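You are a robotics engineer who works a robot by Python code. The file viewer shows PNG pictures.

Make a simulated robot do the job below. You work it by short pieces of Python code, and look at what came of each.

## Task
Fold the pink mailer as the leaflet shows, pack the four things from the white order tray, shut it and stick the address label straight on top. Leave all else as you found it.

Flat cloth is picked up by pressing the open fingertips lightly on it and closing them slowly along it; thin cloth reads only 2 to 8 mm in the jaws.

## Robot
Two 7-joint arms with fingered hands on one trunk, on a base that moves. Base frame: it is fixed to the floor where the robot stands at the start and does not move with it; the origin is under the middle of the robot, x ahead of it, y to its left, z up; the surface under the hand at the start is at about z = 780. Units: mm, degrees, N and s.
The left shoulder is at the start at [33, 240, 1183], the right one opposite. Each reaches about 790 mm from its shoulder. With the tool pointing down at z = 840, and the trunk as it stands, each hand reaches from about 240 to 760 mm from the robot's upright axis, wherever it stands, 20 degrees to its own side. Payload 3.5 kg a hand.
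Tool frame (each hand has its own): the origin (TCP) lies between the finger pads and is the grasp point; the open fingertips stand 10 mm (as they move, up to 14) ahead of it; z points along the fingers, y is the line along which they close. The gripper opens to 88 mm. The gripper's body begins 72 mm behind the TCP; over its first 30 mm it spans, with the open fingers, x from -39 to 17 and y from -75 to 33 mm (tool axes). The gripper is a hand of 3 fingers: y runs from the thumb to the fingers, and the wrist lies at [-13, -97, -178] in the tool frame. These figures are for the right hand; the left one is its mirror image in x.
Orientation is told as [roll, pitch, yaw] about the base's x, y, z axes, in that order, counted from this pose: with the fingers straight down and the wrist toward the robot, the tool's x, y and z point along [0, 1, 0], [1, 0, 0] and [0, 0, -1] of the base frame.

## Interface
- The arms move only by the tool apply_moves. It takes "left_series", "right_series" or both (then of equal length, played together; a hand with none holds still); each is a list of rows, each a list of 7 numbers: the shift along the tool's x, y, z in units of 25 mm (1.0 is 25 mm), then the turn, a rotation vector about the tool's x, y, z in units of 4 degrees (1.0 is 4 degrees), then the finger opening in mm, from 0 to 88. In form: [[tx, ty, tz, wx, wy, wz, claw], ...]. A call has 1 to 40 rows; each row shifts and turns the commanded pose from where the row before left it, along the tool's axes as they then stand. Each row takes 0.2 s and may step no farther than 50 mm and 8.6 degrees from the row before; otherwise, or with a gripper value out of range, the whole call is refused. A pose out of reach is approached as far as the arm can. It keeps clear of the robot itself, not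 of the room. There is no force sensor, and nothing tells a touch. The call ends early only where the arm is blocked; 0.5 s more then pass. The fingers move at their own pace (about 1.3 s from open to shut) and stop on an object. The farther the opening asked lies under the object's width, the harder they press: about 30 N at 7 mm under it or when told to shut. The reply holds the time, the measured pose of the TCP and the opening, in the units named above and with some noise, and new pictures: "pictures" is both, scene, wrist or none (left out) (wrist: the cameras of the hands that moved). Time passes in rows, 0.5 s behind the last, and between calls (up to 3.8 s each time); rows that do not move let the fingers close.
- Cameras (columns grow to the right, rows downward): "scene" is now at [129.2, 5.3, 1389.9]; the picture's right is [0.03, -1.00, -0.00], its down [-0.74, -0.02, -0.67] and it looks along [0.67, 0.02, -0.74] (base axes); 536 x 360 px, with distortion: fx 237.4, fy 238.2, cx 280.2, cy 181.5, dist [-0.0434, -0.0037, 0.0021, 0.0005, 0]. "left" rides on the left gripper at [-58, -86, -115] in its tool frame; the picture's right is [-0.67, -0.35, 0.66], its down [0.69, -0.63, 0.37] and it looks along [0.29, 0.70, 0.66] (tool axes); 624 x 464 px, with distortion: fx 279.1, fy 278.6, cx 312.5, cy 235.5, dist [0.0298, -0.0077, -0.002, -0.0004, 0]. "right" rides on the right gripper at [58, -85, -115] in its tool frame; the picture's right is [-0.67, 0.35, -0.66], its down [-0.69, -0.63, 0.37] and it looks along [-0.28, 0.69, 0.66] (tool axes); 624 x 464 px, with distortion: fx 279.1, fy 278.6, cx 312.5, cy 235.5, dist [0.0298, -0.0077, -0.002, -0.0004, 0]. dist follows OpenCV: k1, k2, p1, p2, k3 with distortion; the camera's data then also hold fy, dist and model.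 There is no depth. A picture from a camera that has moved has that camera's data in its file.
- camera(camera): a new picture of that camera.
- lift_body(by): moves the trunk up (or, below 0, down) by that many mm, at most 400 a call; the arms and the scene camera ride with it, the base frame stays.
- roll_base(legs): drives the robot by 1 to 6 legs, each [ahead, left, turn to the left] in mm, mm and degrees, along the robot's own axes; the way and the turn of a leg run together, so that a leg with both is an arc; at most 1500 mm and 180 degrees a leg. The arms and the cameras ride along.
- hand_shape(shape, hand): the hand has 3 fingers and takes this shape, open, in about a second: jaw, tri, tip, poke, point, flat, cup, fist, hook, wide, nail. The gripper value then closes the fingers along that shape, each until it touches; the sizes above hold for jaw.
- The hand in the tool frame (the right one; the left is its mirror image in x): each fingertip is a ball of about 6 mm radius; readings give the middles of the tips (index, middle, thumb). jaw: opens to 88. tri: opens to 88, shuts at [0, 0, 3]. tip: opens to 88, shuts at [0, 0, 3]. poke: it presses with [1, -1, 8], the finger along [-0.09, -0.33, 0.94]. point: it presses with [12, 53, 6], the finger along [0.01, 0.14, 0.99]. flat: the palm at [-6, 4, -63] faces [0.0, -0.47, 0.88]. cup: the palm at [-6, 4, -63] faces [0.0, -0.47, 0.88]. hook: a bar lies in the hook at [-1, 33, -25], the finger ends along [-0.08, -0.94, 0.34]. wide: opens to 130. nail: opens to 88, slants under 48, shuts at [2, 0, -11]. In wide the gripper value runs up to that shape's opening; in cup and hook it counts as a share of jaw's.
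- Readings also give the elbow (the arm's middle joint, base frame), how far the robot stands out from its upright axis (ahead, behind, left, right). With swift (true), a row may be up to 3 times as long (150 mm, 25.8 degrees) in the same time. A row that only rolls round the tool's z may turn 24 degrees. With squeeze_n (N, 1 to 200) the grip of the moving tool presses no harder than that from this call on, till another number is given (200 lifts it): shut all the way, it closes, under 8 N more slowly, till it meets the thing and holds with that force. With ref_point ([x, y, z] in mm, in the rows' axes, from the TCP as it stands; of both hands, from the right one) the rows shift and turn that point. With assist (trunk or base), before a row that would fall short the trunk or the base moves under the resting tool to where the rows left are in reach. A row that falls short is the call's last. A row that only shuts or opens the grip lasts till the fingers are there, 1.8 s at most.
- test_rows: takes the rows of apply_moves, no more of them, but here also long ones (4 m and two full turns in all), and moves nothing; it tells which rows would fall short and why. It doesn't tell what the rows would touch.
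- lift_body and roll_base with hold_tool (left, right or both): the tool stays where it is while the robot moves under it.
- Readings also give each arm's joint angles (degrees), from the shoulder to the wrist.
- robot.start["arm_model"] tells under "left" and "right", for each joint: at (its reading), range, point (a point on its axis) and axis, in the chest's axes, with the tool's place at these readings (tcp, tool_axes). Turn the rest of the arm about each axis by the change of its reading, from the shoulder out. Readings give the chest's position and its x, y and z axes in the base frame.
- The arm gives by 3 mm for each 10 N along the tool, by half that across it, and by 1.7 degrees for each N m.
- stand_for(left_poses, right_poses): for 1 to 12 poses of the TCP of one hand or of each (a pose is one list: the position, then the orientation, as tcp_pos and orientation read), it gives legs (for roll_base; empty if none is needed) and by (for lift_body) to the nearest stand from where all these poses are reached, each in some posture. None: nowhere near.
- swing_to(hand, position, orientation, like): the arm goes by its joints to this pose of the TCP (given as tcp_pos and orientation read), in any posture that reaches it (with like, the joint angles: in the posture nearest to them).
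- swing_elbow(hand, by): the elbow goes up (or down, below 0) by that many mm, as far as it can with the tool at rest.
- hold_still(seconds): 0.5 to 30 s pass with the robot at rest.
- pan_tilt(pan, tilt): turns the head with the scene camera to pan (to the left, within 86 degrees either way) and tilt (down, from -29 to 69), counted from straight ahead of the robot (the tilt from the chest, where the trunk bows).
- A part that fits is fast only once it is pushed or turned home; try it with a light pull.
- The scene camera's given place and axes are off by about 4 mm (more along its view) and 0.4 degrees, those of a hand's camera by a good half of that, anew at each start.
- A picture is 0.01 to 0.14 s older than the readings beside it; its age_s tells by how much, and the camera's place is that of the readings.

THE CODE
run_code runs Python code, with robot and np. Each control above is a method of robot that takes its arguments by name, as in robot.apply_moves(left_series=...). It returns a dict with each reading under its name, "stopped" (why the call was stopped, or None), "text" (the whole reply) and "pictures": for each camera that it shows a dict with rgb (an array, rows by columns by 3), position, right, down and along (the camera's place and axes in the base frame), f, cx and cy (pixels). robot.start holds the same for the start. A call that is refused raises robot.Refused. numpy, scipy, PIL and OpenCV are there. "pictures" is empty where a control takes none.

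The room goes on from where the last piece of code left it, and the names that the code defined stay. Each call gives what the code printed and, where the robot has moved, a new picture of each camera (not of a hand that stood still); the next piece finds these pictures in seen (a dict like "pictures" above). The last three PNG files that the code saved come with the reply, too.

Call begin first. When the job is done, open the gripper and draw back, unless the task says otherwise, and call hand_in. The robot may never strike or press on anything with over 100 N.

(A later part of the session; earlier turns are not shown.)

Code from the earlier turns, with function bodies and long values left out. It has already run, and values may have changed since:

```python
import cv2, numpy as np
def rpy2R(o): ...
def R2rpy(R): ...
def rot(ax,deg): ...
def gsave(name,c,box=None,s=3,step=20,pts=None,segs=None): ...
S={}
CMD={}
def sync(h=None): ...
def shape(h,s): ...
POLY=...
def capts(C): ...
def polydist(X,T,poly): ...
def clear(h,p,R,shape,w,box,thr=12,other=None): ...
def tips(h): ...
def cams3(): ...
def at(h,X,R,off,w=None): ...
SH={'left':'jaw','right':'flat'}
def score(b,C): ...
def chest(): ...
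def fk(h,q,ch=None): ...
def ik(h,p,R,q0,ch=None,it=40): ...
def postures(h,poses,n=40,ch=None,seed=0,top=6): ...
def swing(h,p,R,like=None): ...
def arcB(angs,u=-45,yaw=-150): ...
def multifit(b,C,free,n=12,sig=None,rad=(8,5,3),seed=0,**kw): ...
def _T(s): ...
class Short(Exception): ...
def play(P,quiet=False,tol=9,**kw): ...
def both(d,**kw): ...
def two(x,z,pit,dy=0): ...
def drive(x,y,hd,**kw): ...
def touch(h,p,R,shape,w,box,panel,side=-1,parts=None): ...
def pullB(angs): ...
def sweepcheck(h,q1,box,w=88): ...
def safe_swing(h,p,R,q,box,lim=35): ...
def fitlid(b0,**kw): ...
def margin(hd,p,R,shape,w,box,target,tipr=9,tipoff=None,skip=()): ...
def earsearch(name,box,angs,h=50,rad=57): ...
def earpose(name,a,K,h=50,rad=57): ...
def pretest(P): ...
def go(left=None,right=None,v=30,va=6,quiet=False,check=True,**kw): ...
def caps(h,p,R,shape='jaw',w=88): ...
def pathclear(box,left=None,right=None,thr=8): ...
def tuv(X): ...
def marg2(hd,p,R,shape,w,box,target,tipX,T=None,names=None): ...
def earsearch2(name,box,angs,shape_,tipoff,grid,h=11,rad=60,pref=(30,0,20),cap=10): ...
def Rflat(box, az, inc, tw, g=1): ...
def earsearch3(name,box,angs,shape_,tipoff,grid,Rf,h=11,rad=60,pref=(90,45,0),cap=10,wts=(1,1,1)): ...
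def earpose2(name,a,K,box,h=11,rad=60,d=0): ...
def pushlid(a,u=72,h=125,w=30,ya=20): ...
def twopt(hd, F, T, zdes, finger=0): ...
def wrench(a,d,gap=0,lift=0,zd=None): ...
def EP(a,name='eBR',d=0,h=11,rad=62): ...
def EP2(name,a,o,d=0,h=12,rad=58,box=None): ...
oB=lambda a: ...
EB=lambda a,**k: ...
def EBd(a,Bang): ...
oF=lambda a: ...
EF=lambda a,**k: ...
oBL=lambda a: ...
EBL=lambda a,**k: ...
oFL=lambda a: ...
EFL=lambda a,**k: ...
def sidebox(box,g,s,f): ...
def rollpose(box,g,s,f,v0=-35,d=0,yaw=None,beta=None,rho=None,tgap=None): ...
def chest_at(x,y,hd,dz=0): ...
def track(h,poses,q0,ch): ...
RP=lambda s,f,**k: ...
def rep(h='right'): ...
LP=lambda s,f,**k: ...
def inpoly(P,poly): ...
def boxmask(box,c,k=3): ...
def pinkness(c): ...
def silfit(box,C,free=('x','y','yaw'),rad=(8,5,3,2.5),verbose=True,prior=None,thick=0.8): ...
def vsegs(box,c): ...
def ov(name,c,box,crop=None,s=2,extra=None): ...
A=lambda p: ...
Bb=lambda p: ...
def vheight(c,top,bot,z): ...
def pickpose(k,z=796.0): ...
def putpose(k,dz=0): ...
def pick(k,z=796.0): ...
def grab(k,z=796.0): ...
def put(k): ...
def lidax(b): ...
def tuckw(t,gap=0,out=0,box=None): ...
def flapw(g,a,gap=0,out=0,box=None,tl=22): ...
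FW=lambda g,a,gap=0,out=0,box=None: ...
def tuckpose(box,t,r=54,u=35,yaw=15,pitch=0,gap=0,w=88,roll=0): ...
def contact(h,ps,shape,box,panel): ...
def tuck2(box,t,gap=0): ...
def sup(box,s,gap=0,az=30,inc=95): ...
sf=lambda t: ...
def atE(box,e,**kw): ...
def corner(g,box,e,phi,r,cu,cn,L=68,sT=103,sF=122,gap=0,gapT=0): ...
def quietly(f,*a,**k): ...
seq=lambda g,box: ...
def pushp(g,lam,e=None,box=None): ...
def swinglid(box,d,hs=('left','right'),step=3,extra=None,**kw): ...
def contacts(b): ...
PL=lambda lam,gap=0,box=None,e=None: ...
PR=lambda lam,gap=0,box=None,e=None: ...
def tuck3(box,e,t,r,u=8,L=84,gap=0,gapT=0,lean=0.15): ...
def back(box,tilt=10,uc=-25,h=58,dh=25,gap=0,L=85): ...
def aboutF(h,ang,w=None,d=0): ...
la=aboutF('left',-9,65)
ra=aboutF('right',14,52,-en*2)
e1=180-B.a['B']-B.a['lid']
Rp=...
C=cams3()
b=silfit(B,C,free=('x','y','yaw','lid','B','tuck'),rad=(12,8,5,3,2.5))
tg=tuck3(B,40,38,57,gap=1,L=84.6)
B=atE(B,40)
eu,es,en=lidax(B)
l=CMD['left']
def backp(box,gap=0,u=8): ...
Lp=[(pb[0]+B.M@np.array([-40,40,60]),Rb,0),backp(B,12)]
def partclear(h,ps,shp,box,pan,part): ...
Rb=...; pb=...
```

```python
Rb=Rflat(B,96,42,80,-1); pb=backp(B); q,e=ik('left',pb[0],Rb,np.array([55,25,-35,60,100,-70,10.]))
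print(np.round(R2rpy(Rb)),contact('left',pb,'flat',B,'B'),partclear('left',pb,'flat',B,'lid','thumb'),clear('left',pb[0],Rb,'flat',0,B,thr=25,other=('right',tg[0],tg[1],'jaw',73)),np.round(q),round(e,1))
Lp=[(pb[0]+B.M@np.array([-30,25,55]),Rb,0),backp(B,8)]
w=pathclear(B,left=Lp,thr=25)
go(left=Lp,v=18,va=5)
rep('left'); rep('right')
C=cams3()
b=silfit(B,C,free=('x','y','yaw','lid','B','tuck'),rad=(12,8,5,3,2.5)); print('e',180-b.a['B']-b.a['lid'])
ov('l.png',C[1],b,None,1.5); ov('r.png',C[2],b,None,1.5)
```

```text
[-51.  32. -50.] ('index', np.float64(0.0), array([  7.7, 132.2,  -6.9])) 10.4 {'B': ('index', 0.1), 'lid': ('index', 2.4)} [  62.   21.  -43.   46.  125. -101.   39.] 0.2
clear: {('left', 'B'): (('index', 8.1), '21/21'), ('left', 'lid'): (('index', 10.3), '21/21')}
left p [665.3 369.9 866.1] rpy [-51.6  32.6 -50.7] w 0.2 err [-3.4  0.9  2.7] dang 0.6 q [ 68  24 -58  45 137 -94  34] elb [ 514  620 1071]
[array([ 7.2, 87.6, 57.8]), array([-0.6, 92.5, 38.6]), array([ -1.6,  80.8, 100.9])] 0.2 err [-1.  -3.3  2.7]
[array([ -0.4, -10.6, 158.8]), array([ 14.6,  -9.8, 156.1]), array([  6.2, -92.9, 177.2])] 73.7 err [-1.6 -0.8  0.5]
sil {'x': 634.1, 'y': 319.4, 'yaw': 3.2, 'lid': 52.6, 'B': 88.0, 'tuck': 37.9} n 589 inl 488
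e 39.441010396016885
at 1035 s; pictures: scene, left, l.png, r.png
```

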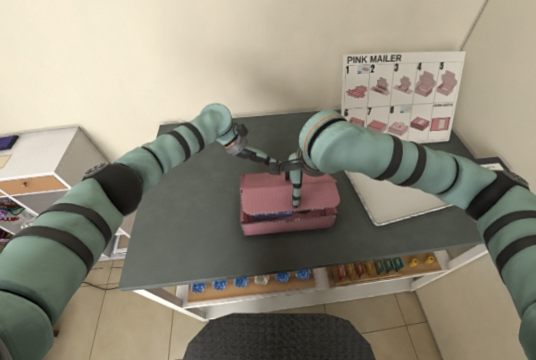

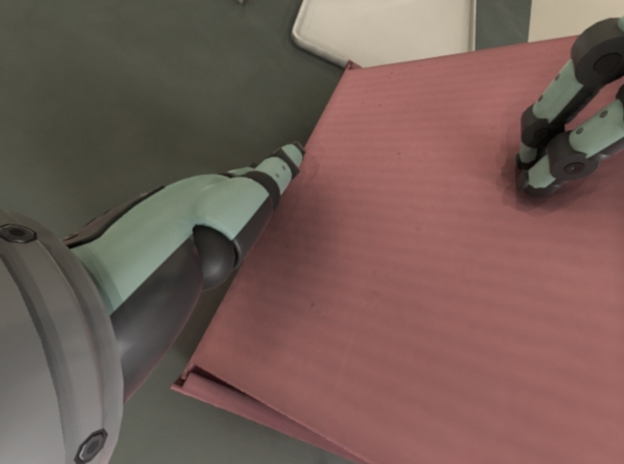

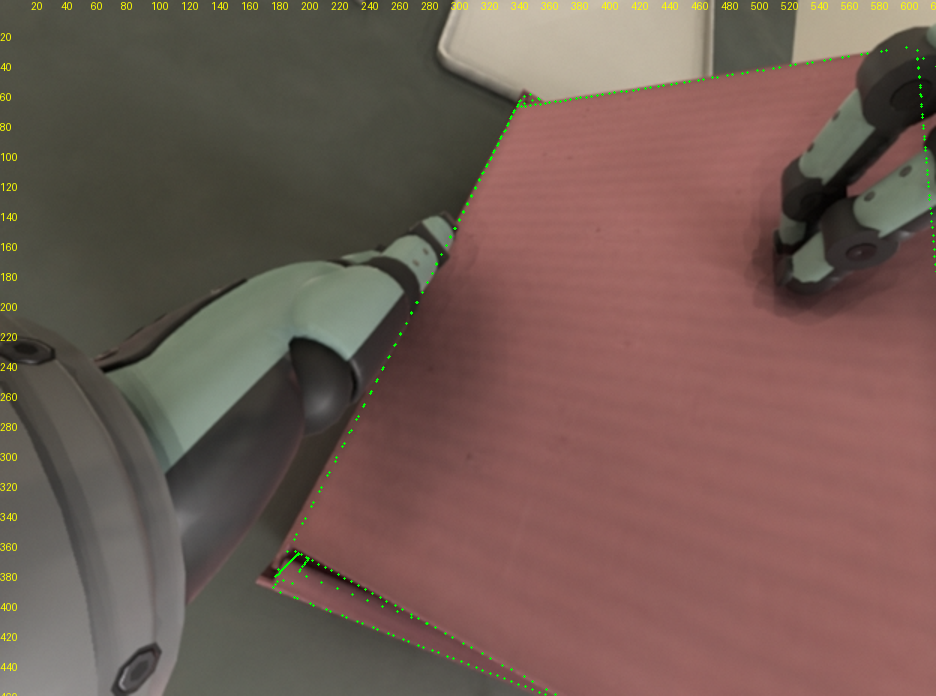

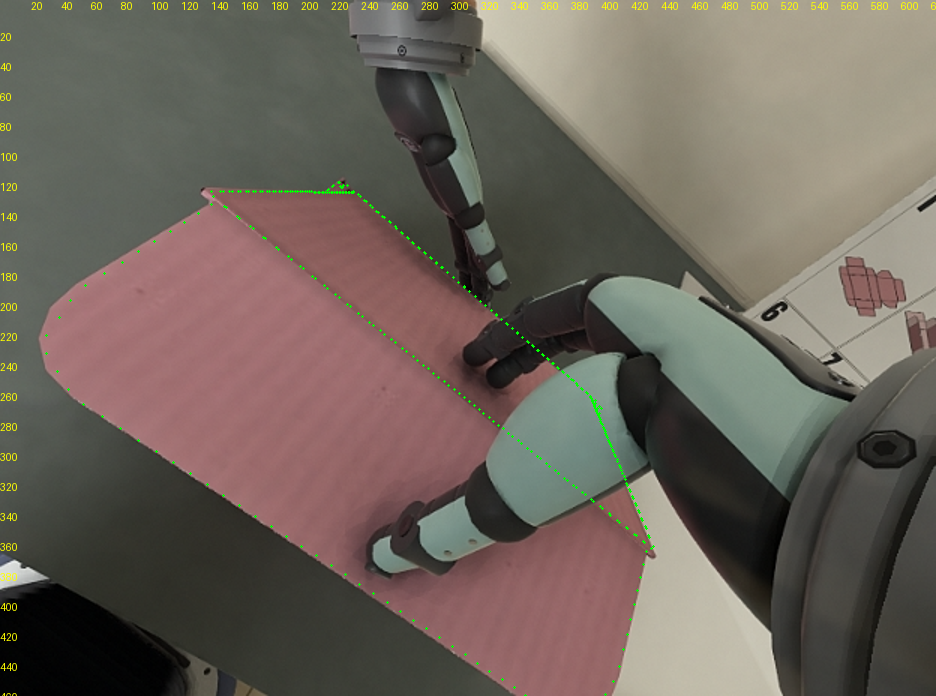

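```python
B=b.copy(); sync('left'); CMD['left'][2]=0
tp=tips('left')[0]; gap=-(np.linalg.inv(B.T()['B'])@np.append(tp,1))[2]-7.2; print('gap',gap)
go(left=[(CMD['left'][0]+B.T()['B'][:3,2]*gap,CMD['left'][1],0)],v=5,quiet=True)
CMD['right'][2]=74
rr=lambda t:np.interp(t,[38,106],[57,42]); ee=lambda t:np.interp(t,[38,106],[39.5,37])
T3=lambda t,box=None:tuck3(box or B,ee(t),t,rr(t),gap=1.5,L=85.6)
go(right=[T3(t) for t in (42,48,54,60,66,72)],v=7,va=4,squeeze_n=8)
def contacts3(b):
    print(S['right_width'],[(pan,np.round((np.linalg.inv(b.T()[pan])@np.append(t,1))[:3]-[0,150.5 if pan=='lid' else 297.5,0],1).tolist()) for t,pan in zip(tips('right'),('lid','lid','tuck'))],'left',np.round((np.linalg.inv(b.T()['B'])@np.append(tips('left')[0],1))[:3]-[0,75.5,0],1),'e %.1f'%(180-b.a['B']-b.a['lid']))
C=cams3()
b=silfit(B.copy(tuck=68),C,free=('x','y','yaw','lid','B','tuck'),rad=(14,8,5,3,2.5)); contacts3(b)
ov('s.png',C[0],b,'auto',5); ov('l.png',C[1],b,None,1.5); ov('r.png',C[2],b,None,1.5)
```

```text
gap 3.813796919241372
right p [593.4 310.4 928.9] rpy [ 8.4 -0.5  4.7] w 75.4 err [-1.9  0.5  0.8] dang 0.3 q [  56   37  -57  123   64 -108  112] elb [ 440  -10 1046]
sil {'x': 633.5, 'y': 318.1, 'yaw': 2.7, 'lid': 60.0, 'B': 84.5, 'tuck': 57.5} n 631 inl 468
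75.4 [('lid', [-0.6, 106.4, -11.4]), ('lid', [14.6, 104.3, -8.8]), ('tuck', [7.3, 52.3, -4.7])] left [ 7.9 60.2 -8.7] e 35.5
at 1038 s; pictures: scene, right, left, s.png, l.png, r.png
```

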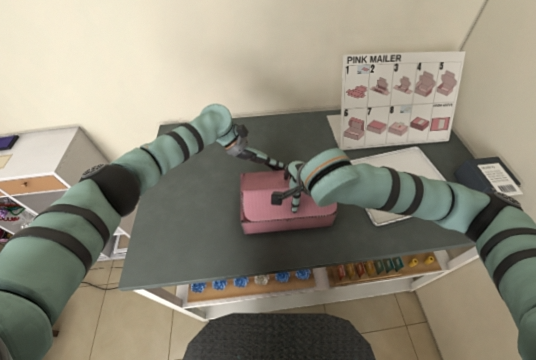

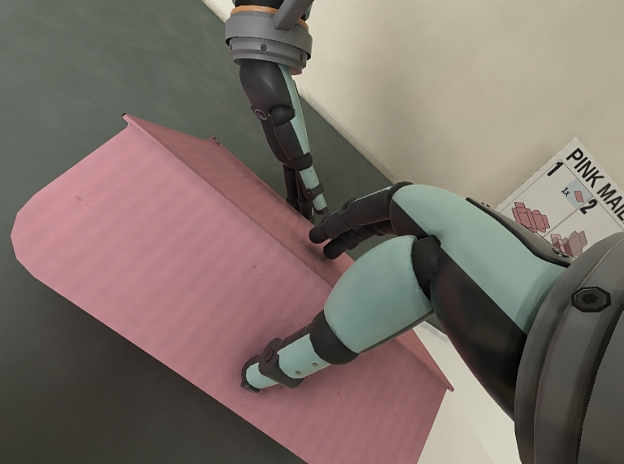

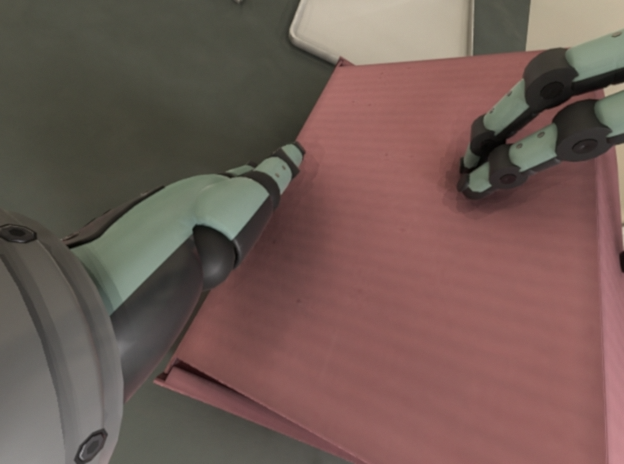

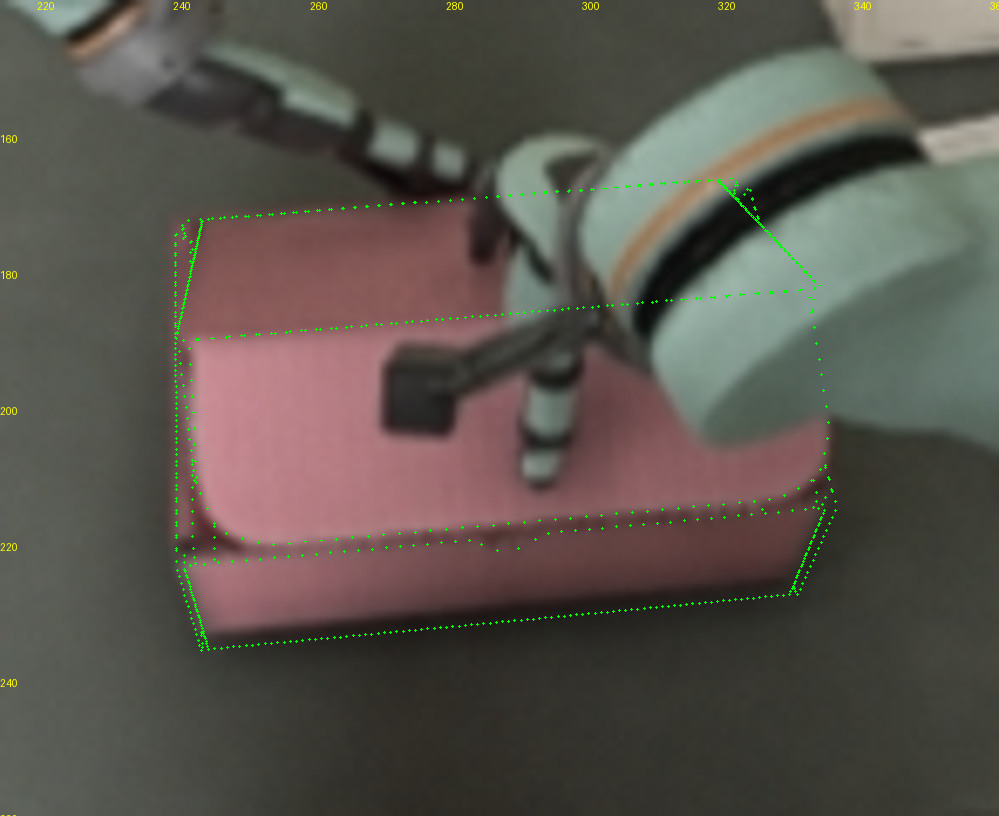

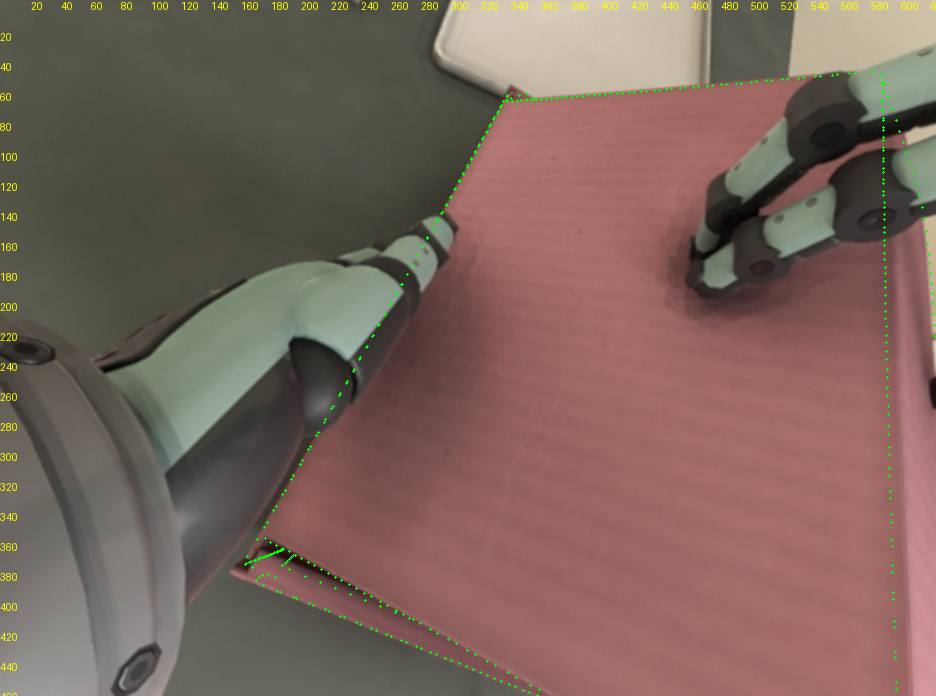

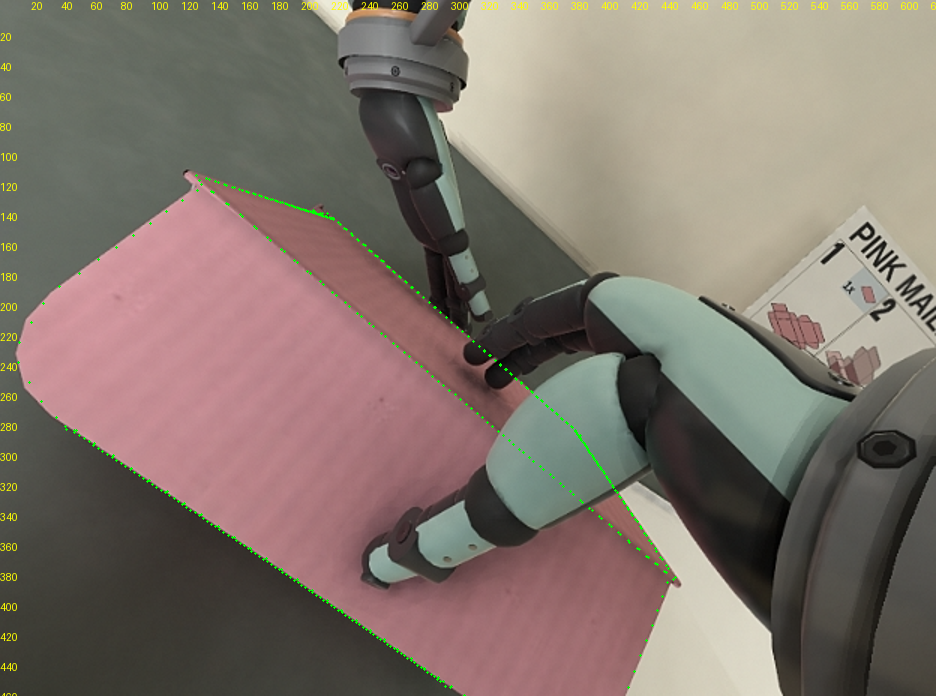

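```python
b0=b.copy(B=88.5,lid=56); b0.x+=5
b=silfit(b0,C,free=('x','y','yaw','lid','tuck'),rad=(8,5,3,2.5)); contacts3(b)
b1=silfit(b,C,free=('x','y','yaw','lid','tuck','tilt','B'),rad=(8,5,3,2.5)); contacts3(b1)
B=b; CMD['right'][2]=75
e1=180-B.a['B']-B.a['lid']
rr=lambda t:np.interp(t,[58,106],[51,41]); ee=lambda t:np.interp(t,[58,106],[e1,36])
T3=lambda t,box=None:tuck3(box or B,ee(t),t,rr(t),gap=1.5,gapT=-1.5,L=86.6)
print(np.round(T3(60)[0]-CMD['right'][0],1))
go(right=[T3(t) for t in (64,70,76,82,88)],v=7,va=4)
C=cams3()
b=silfit(B.copy(tuck=84),C,free=('x','y','yaw','lid','tuck'),rad=(14,8,5,3,2.5)); contacts3(b)
ov('s.png',C[0],b,'auto',5); ov('l.png',C[1],b,None,1.5); ov('r.png',C[2],b,None,1.5)
```

```text
sil {'x': 638.6, 'y': 318.3, 'yaw': 2.7, 'lid': 56.1, 'tuck': 57.8} n 577 inl 517
75.4 [('lid', [-0.6, 106.1, -11.4]), ('lid', [14.6, 104.0, -8.8]), ('tuck', [7.3, 52.1, -5.0])] left [ 7.9 59.3 -7.8] e 35.4
sil {'x': 638.2, 'y': 318.3, 'yaw': 2.7, 'lid': 56.5, 'tuck': 57.2, 'tilt': -0.1, 'B': 88.2} n 568 inl 502
75.4 [('lid', [-0.6, 106.3, -11.4]), ('lid', [14.6, 104.3, -8.8]), ('tuck', [7.3, 52.3, -4.5])] left [ 7.9 59.6 -7.8] e 35.4
[-3.3 -1.  -0.9]
right p [606.6 310.6 915.7] rpy [ 8.4 -2.3  3.9] w 74.7 err [-2.3  0.9  1.7] dang 0.2 q [  54   36  -58  120   58 -104  110] elb [ 436  -10 1038]
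sil {'x': 642.3, 'y': 319.0, 'yaw': 3.0, 'lid': 56.7, 'tuck': 79.0} n 606 inl 530
74.7 [('lid', [1.0, 91.3, -8.2]), ('lid', [15.5, 88.1, -6.3]), ('tuck', [6.8, 46.9, -5.4])] left [ 9.1 58.9 -3.8] e 34.8
at 1040 s; pictures: scene, right, s.png, l.png, r.png
```

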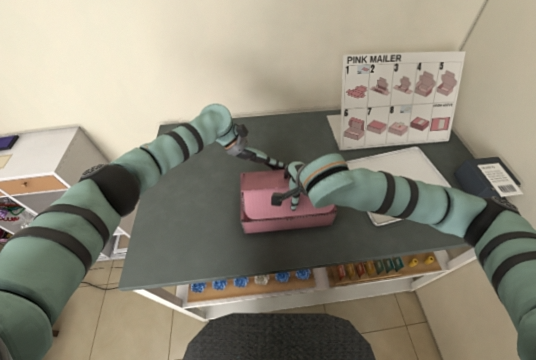

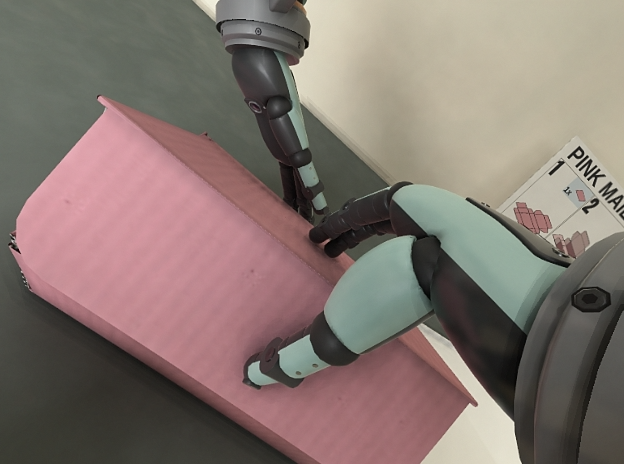

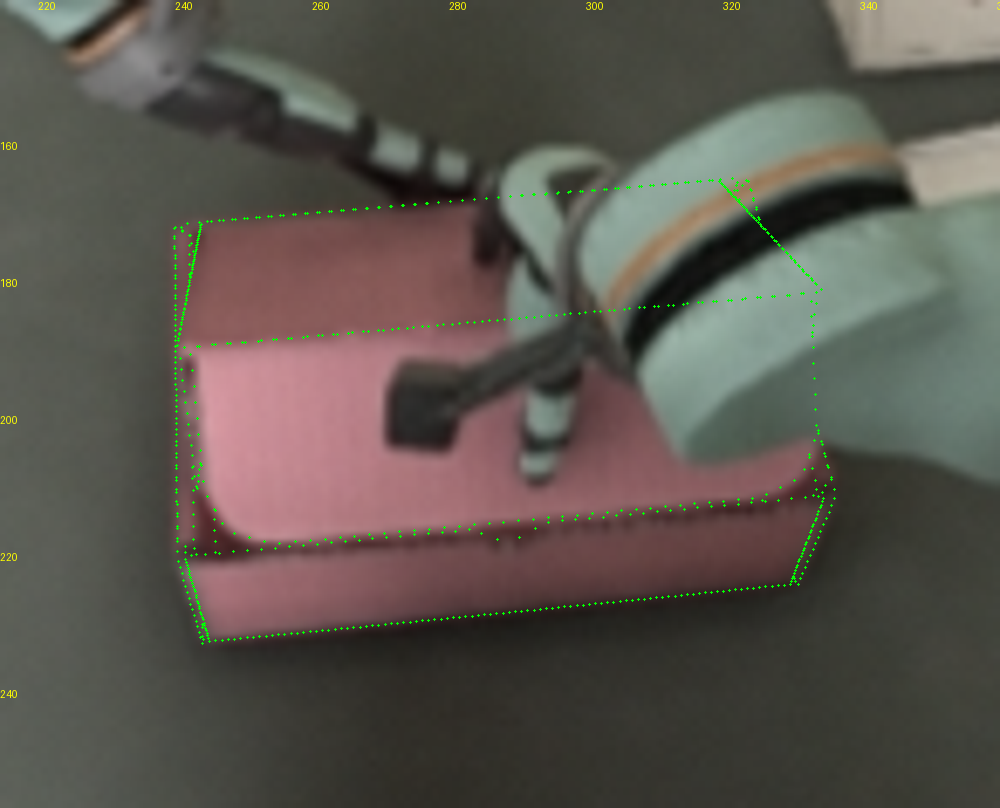

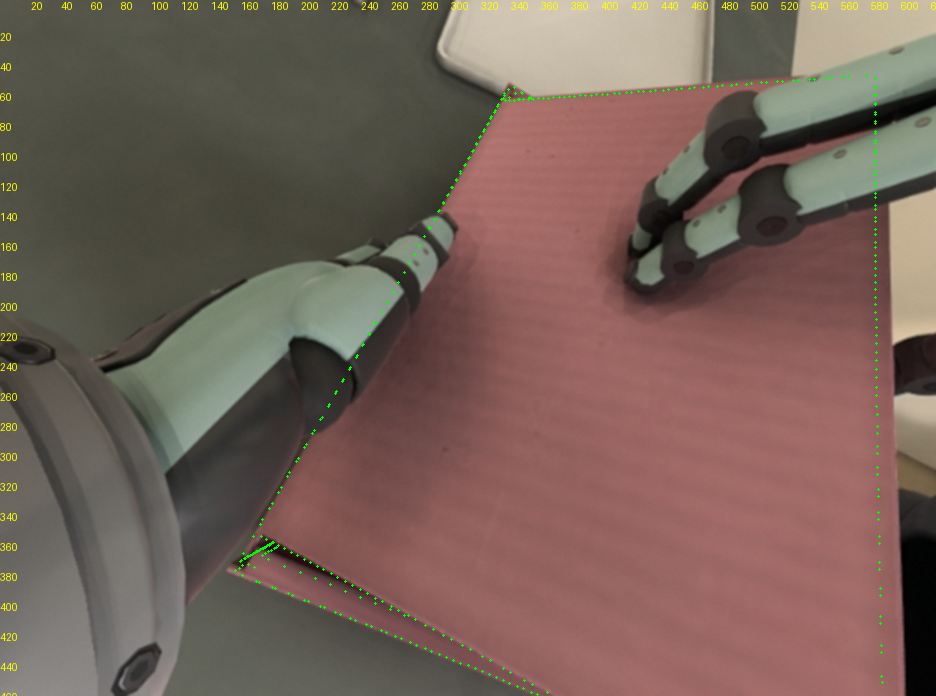

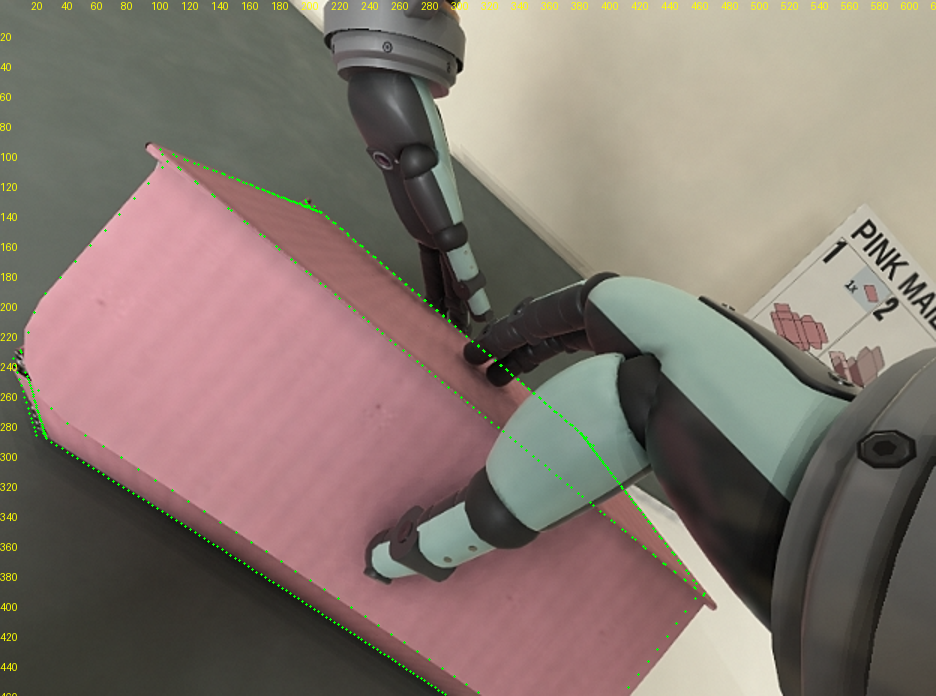

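```python
B=b; CMD['right'][2]=75
rr=lambda t:np.interp(t,[79,108],[46,41]); ee=lambda t:np.interp(t,[79,108],[34.8,34.5])
T3=lambda t,box=None:tuck3(box or B,ee(t),t,rr(t),gap=0.5,gapT=-2,L=86.6)
print(np.round(T3(79)[0]-CMD['right'][0],1))
go(right=[T3(t) for t in (85,91,97,102,106)],v=7,va=4)
C=cams3()
b=silfit(B.copy(tuck=101),C,free=('x','y','yaw','lid','tuck'),rad=(14,8,5,3,2.5)); contacts3(b)
b1=silfit(b,C,free=('x','y','yaw','lid','tuck','B','F'),rad=(8,5,3,2.5)); contacts3(b1)
ov('s.png',C[0],b,'auto',5); ov('r.png',C[2],b,None,1.5); gsave('r2.png',C[2],(0,60,260,400),3)
```

```text
[-2.4  0.2  1.4]
right p [623.8 313.1 905.8] rpy [ 8.6 -0.6  4.2] w 74.5 err [-0.9  2.2  1.9] dang 0.6 q [  55   35  -58  115   59 -100  106] elb [ 438   -3 1035]
sil {'x': 640.9, 'y': 320.0, 'yaw': 3.1, 'lid': 55.3, 'tuck': 106.7} n 621 inl 470
74.5 [('lid', [0.3, 69.8, -8.0]), ('lid', [13.6, 67.3, -5.8]), ('tuck', [6.6, 44.4, -5.4])] left [10.8 58.  -5.7] e 36.2
sil {'x': 641.6, 'y': 320.1, 'yaw': 3.1, 'lid': 54.2, 'tuck': 107.3, 'B': 89.5, 'F': 89.5} n 618 inl 552
74.5 [('lid', [0.3, 69.4, -8.1]), ('lid', [13.6, 66.8, -5.9]), ('tuck', [6.7, 44.5, -5.4])] left [10.7 57.9 -5.9] e 36.3
at 1042 s; pictures: scene, right, left, s.png, r.png, r2.png
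```

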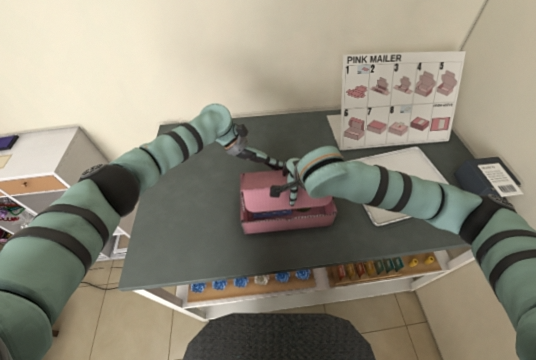

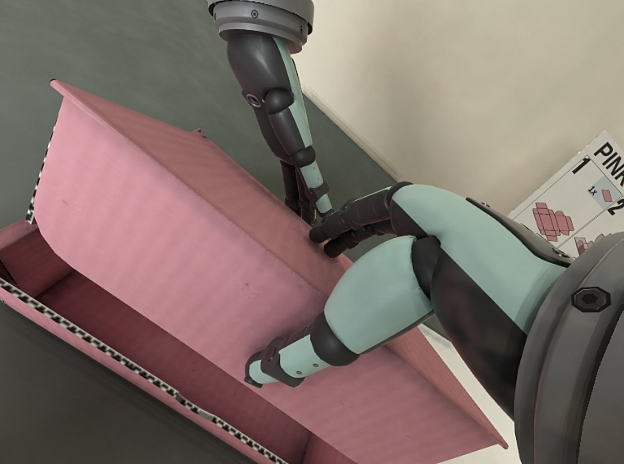

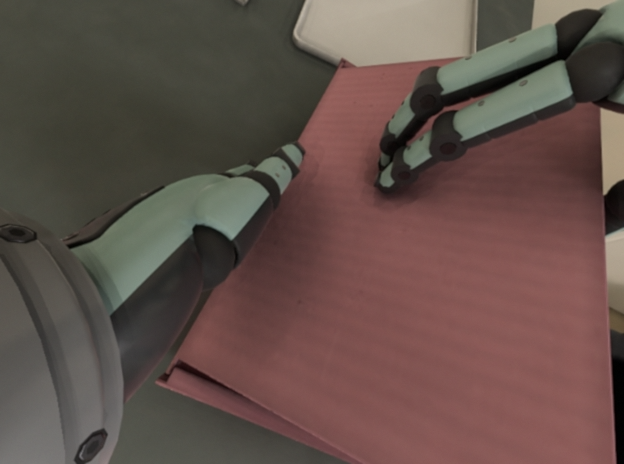

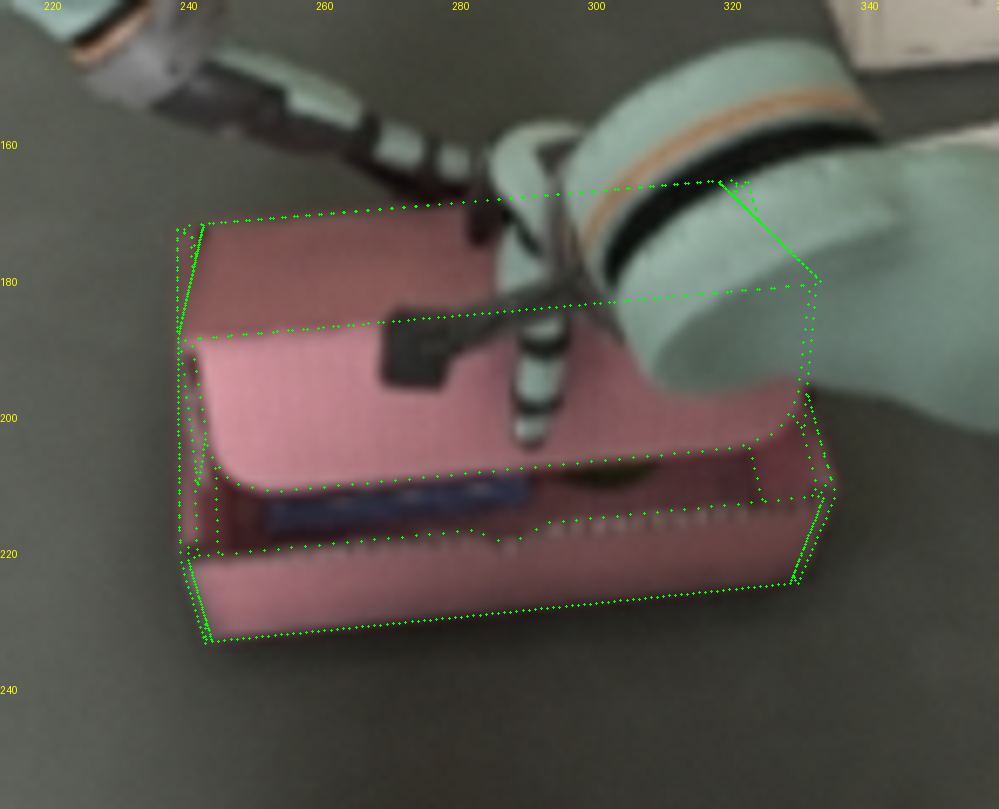

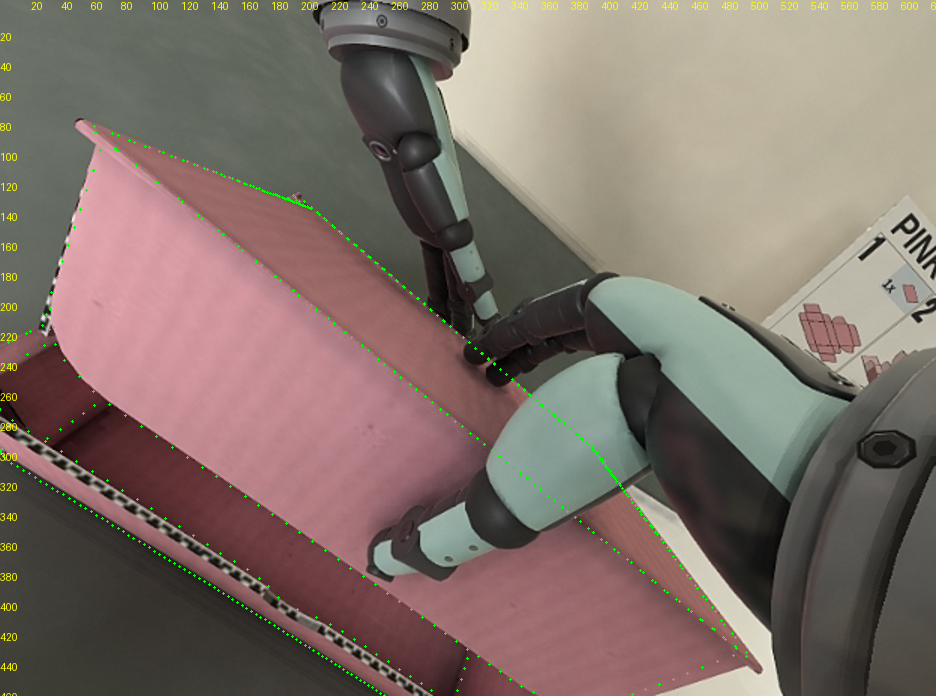

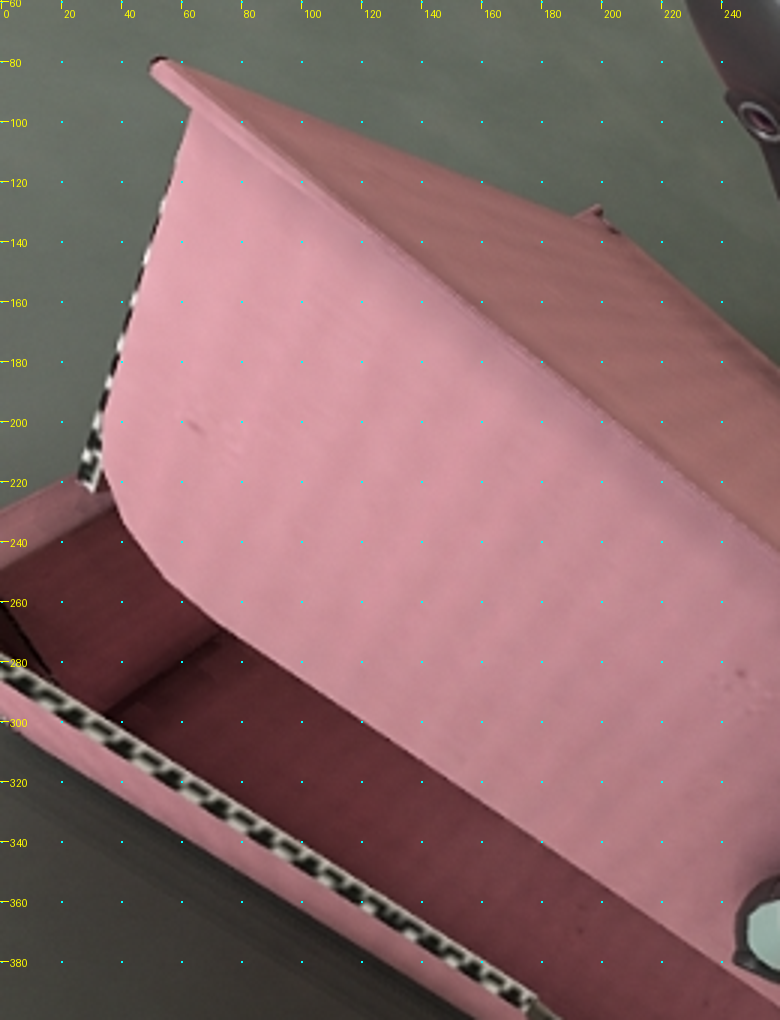

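```python
B=b1; CMD['right'][2]=75
swinglid(B,12.5,hs=('right',),step=2.5)
C=cams3()
b=silfit(B.copy(lid=B.a['lid']+11,tuck=105),C,free=('x','y','yaw','lid','tuck'),rad=(10,6,4,2.5)); contacts3(b)
print('tuck tip',np.round(b.inv(b.pt('tuck',0,367,0)),1)); rep('right')
ov('s.png',C[0],b,'auto',5); gsave('r2.png',C[2],(0,60,400,464),2.3)
```

```text
right p [615.5 312.1 884.6] rpy [  8.1 -12.6   4.5] w 73.9 err [-1.2  1.7  2. ] dang 0.2 q [ 48  36 -63 120  36 -94 107] elb [ 414  -14 1010]
sil {'x': 638.7, 'y': 320.1, 'yaw': 3.3, 'lid': 65.9, 'tuck': 109.1} n 581 inl 510
73.9 [('lid', [1.0, 66.8, -8.4]), ('lid', [13.9, 64.3, -7.2]), ('tuck', [5.9, 46.4, -2.4])] left [10.6 57.8 -6.6] e 24.6
tuck tip [ -0.  -64.2  67. ]
[array([  0.7,  16. , 110.5]), array([ 13.6,  17.9, 108.3]), array([  6.1, -67.2,  90.2])] 73.9 err [-1.7 -1.1  2. ]
at 1043 s; pictures: scene, right, s.png, r2.png
```

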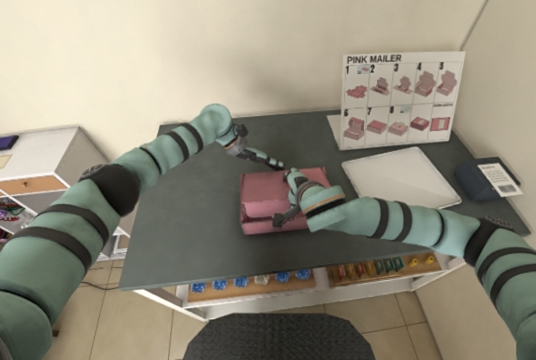

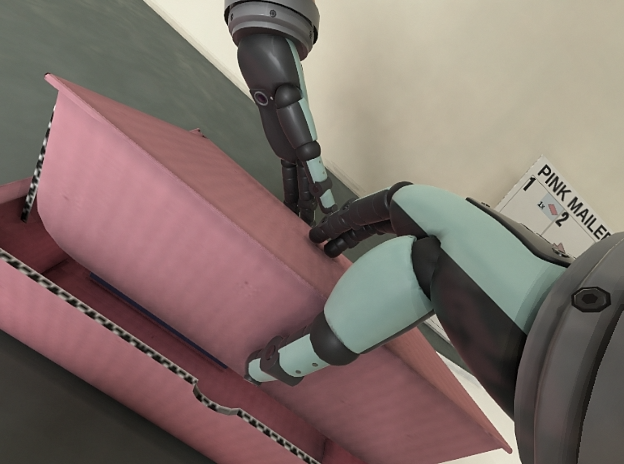

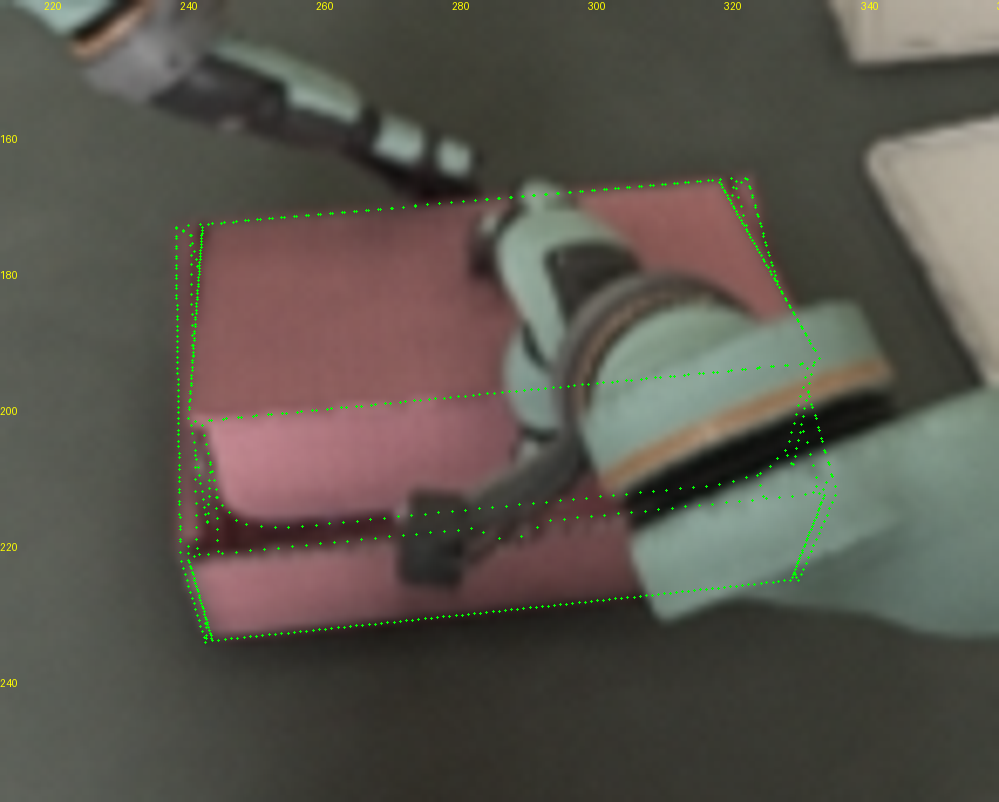

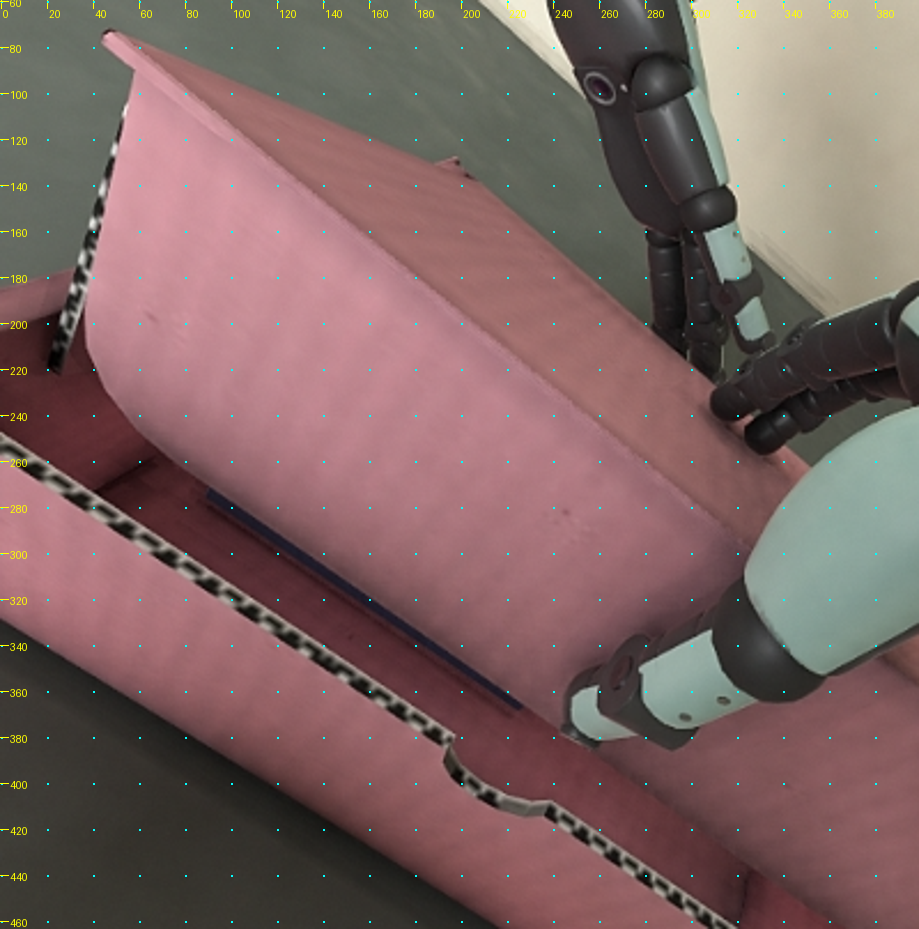

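```python
B=b; CMD['right'][2]=74
swinglid(B,2.5,hs=('right',),step=2.5,quiet=True)
B=B.copy(lid=B.a['lid']+2.5)
eu,es,en=lidax(B); H=B.pt('lid',0,150.5,0)
c=CMD['right']; F=c[0]+c[1]@np.array([-2,74/2+6,3])
def fp(F,R,w): return (F-R@np.array([-2,w/2+6,3]),R,w)
go(right=[fp(F,rot(eu,-5)@c[1],85)],v=4,va=3,quiet=True)
R1=CMD['right'][1]; e1=180-B.a['B']-B.a['lid']; print(e1,np.round(R2rpy(R1)))
P=[fp(H+rot(eu,d)@(F-H),rot(eu,-d*0.75)@R1,85) for d in (3,6,9,12)]
for d,p in zip((3,6,9,12),P): print(d,clear('right',p[0],p[1],'jaw',85,B.copy(lid=B.a['lid']+d,tuck=97),thr=12))
go(right=P,v=5,va=3)
C=cams3()
b=silfit(B.copy(lid=B.a['lid']+11,tuck=95),C,free=('x','y','yaw','lid'),rad=(10,6,4,2.5)); contacts3(b)
ov('s.png',C[0],b,'auto',5); gsave('r2.png',C[2],(0,60,400,464),2.3)
```

```text
22.08194429912166 [  8. -10.   4.]
3 {'F': ('thumb', 8.7), 'lid': ('mid', -1.1), 'tuck': ('thumb', 0.1)}
6 {'F': ('thumb', 9.7), 'lid': ('mid', -1.1), 'tuck': ('thumb', 4.0)}
9 {'F': ('thumb', 10.7), 'lid': ('mid', -1.1), 'tuck': ('thumb', 5.1)}
12 {'F': ('thumb', 11.6), 'lid': ('mid', -1.1), 'tuck': ('thumb', 6.8)}
right p [604.9 311.9 878.4] rpy [ 8.2 -1.9  4.4] w 80.9 err [0.3 2.3 2.4] dang 0.9 q [ 50  35 -60 117  51 -99 106] elb [ 420  -11 1013]
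sil {'x': 633.3, 'y': 318.7, 'yaw': 3.0, 'lid': 79.3} n 599 inl 504
80.9 [('lid', [-1.8, 59.8, -12.1]), ('lid', [12.5, 59.7, -7.8]), ('tuck', [7.0, 11.4, -8.2])] left [ 9.1 58.4 -6.4] e 11.2
at 1046 s; pictures: scene, right, s.png, r2.png
```

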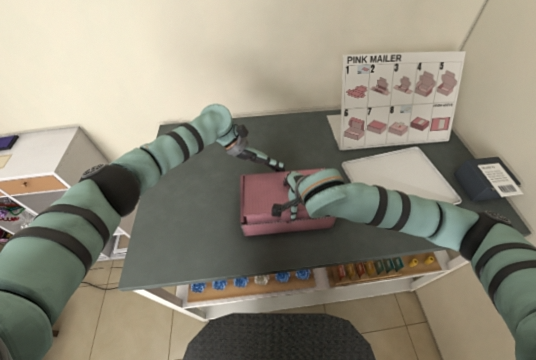

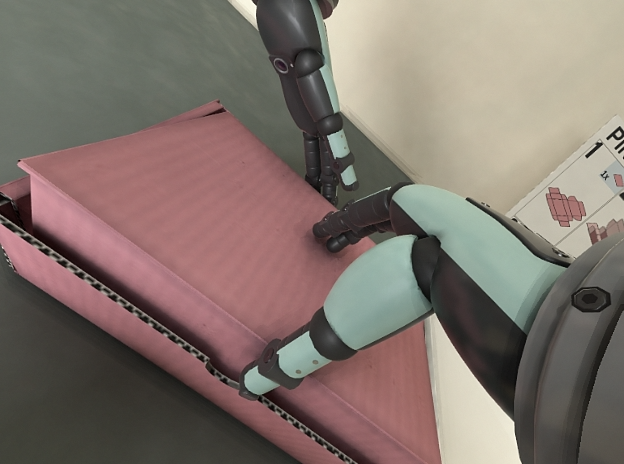

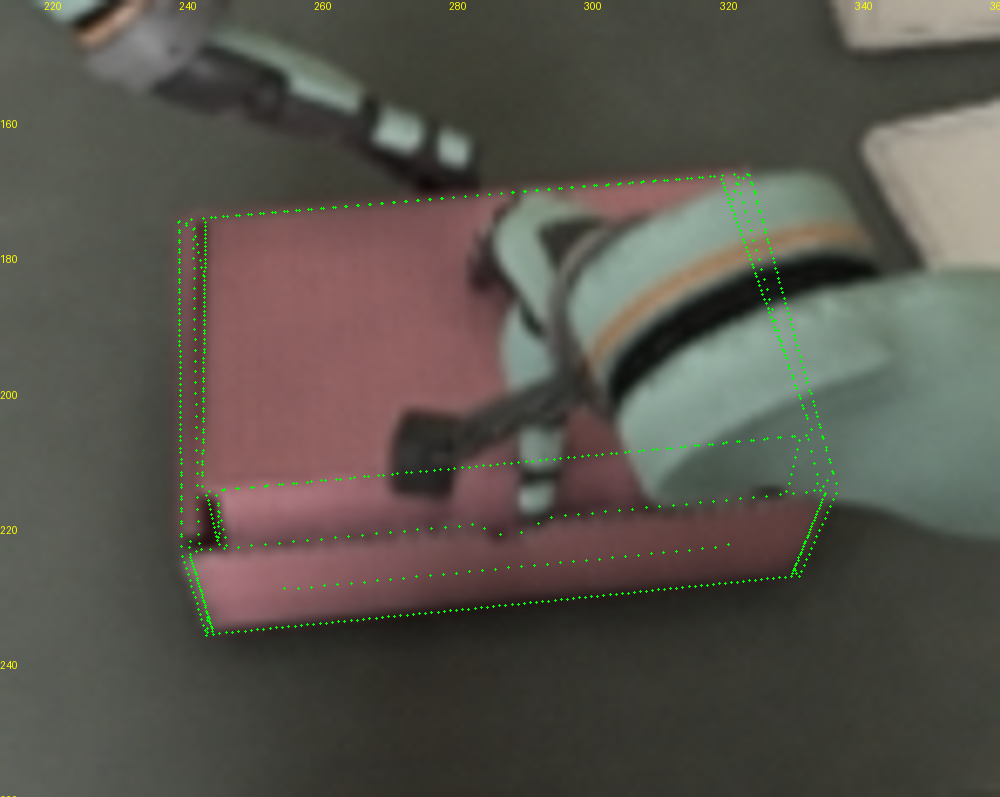

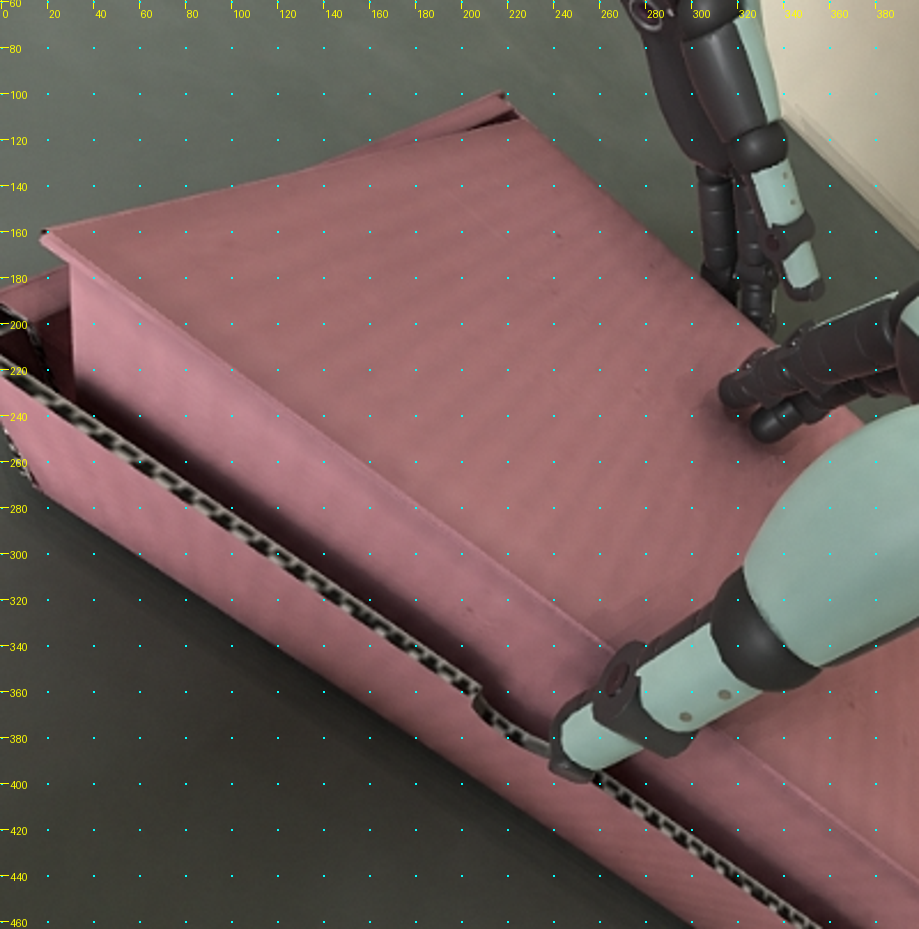

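```python
B=b; eu,es,en=lidax(B); H=B.pt('lid',0,150.5,0)
c=CMD['right']; F=c[0]+c[1]@np.array([-2,85/2+6,3]); R1=c[1]
P=[fp(H+rot(eu,d)@(F-H),rot(eu,-d*0.9)@R1,85) for d in (3,6,9,11.5)]
for d,p in zip((3,6,9,11.5),P): print(d,clear('right',p[0],p[1],'jaw',85,B.copy(lid=B.a['lid']+d,tuck=90),thr=12))
go(right=P,v=4,va=3)
C=cams3()
b=silfit(B.copy(lid=B.a['lid']+10.5,tuck=89),C,free=('x','y','yaw','lid'),rad=(10,6,4,2.5)); contacts3(b)
ov('s.png',C[0],b,'auto',5); gsave('r2.png',C[2],(0,60,400,464),2.3)
```

```text
3 {'lid': ('mid', -1.3), 'tuck': ('thumb', 1.3)}
6 {'lid': ('mid', -1.3), 'tuck': ('thumb', 3.7)}
9 {'lid': ('mid', -1.3), 'tuck': ('thumb', 10.8)}
11.5 {'lid': ('mid', -1.4)}
right p [603.4 309.5 876.7] rpy [8.7 8.8 4.3] w 84.5 err [-0.2 -0.1  3.6] dang 0.5 q [  53   34  -58  112   66 -101  104] elb [ 436   -2 1026]
sil {'x': 632.7, 'y': 319.5, 'yaw': 3.0, 'lid': 810.8} n 643 inl 456
84.5 [('lid', [1.9, 59.8, -11.1]), ('lid', [15.6, 59.4, -7.2]), ('tuck', [10.0, -26.0, -7.8])] left [ 9.3 56.9 -7.2] e -720.2
at 1047 s; pictures: scene, right, left, s.png, r2.png
```

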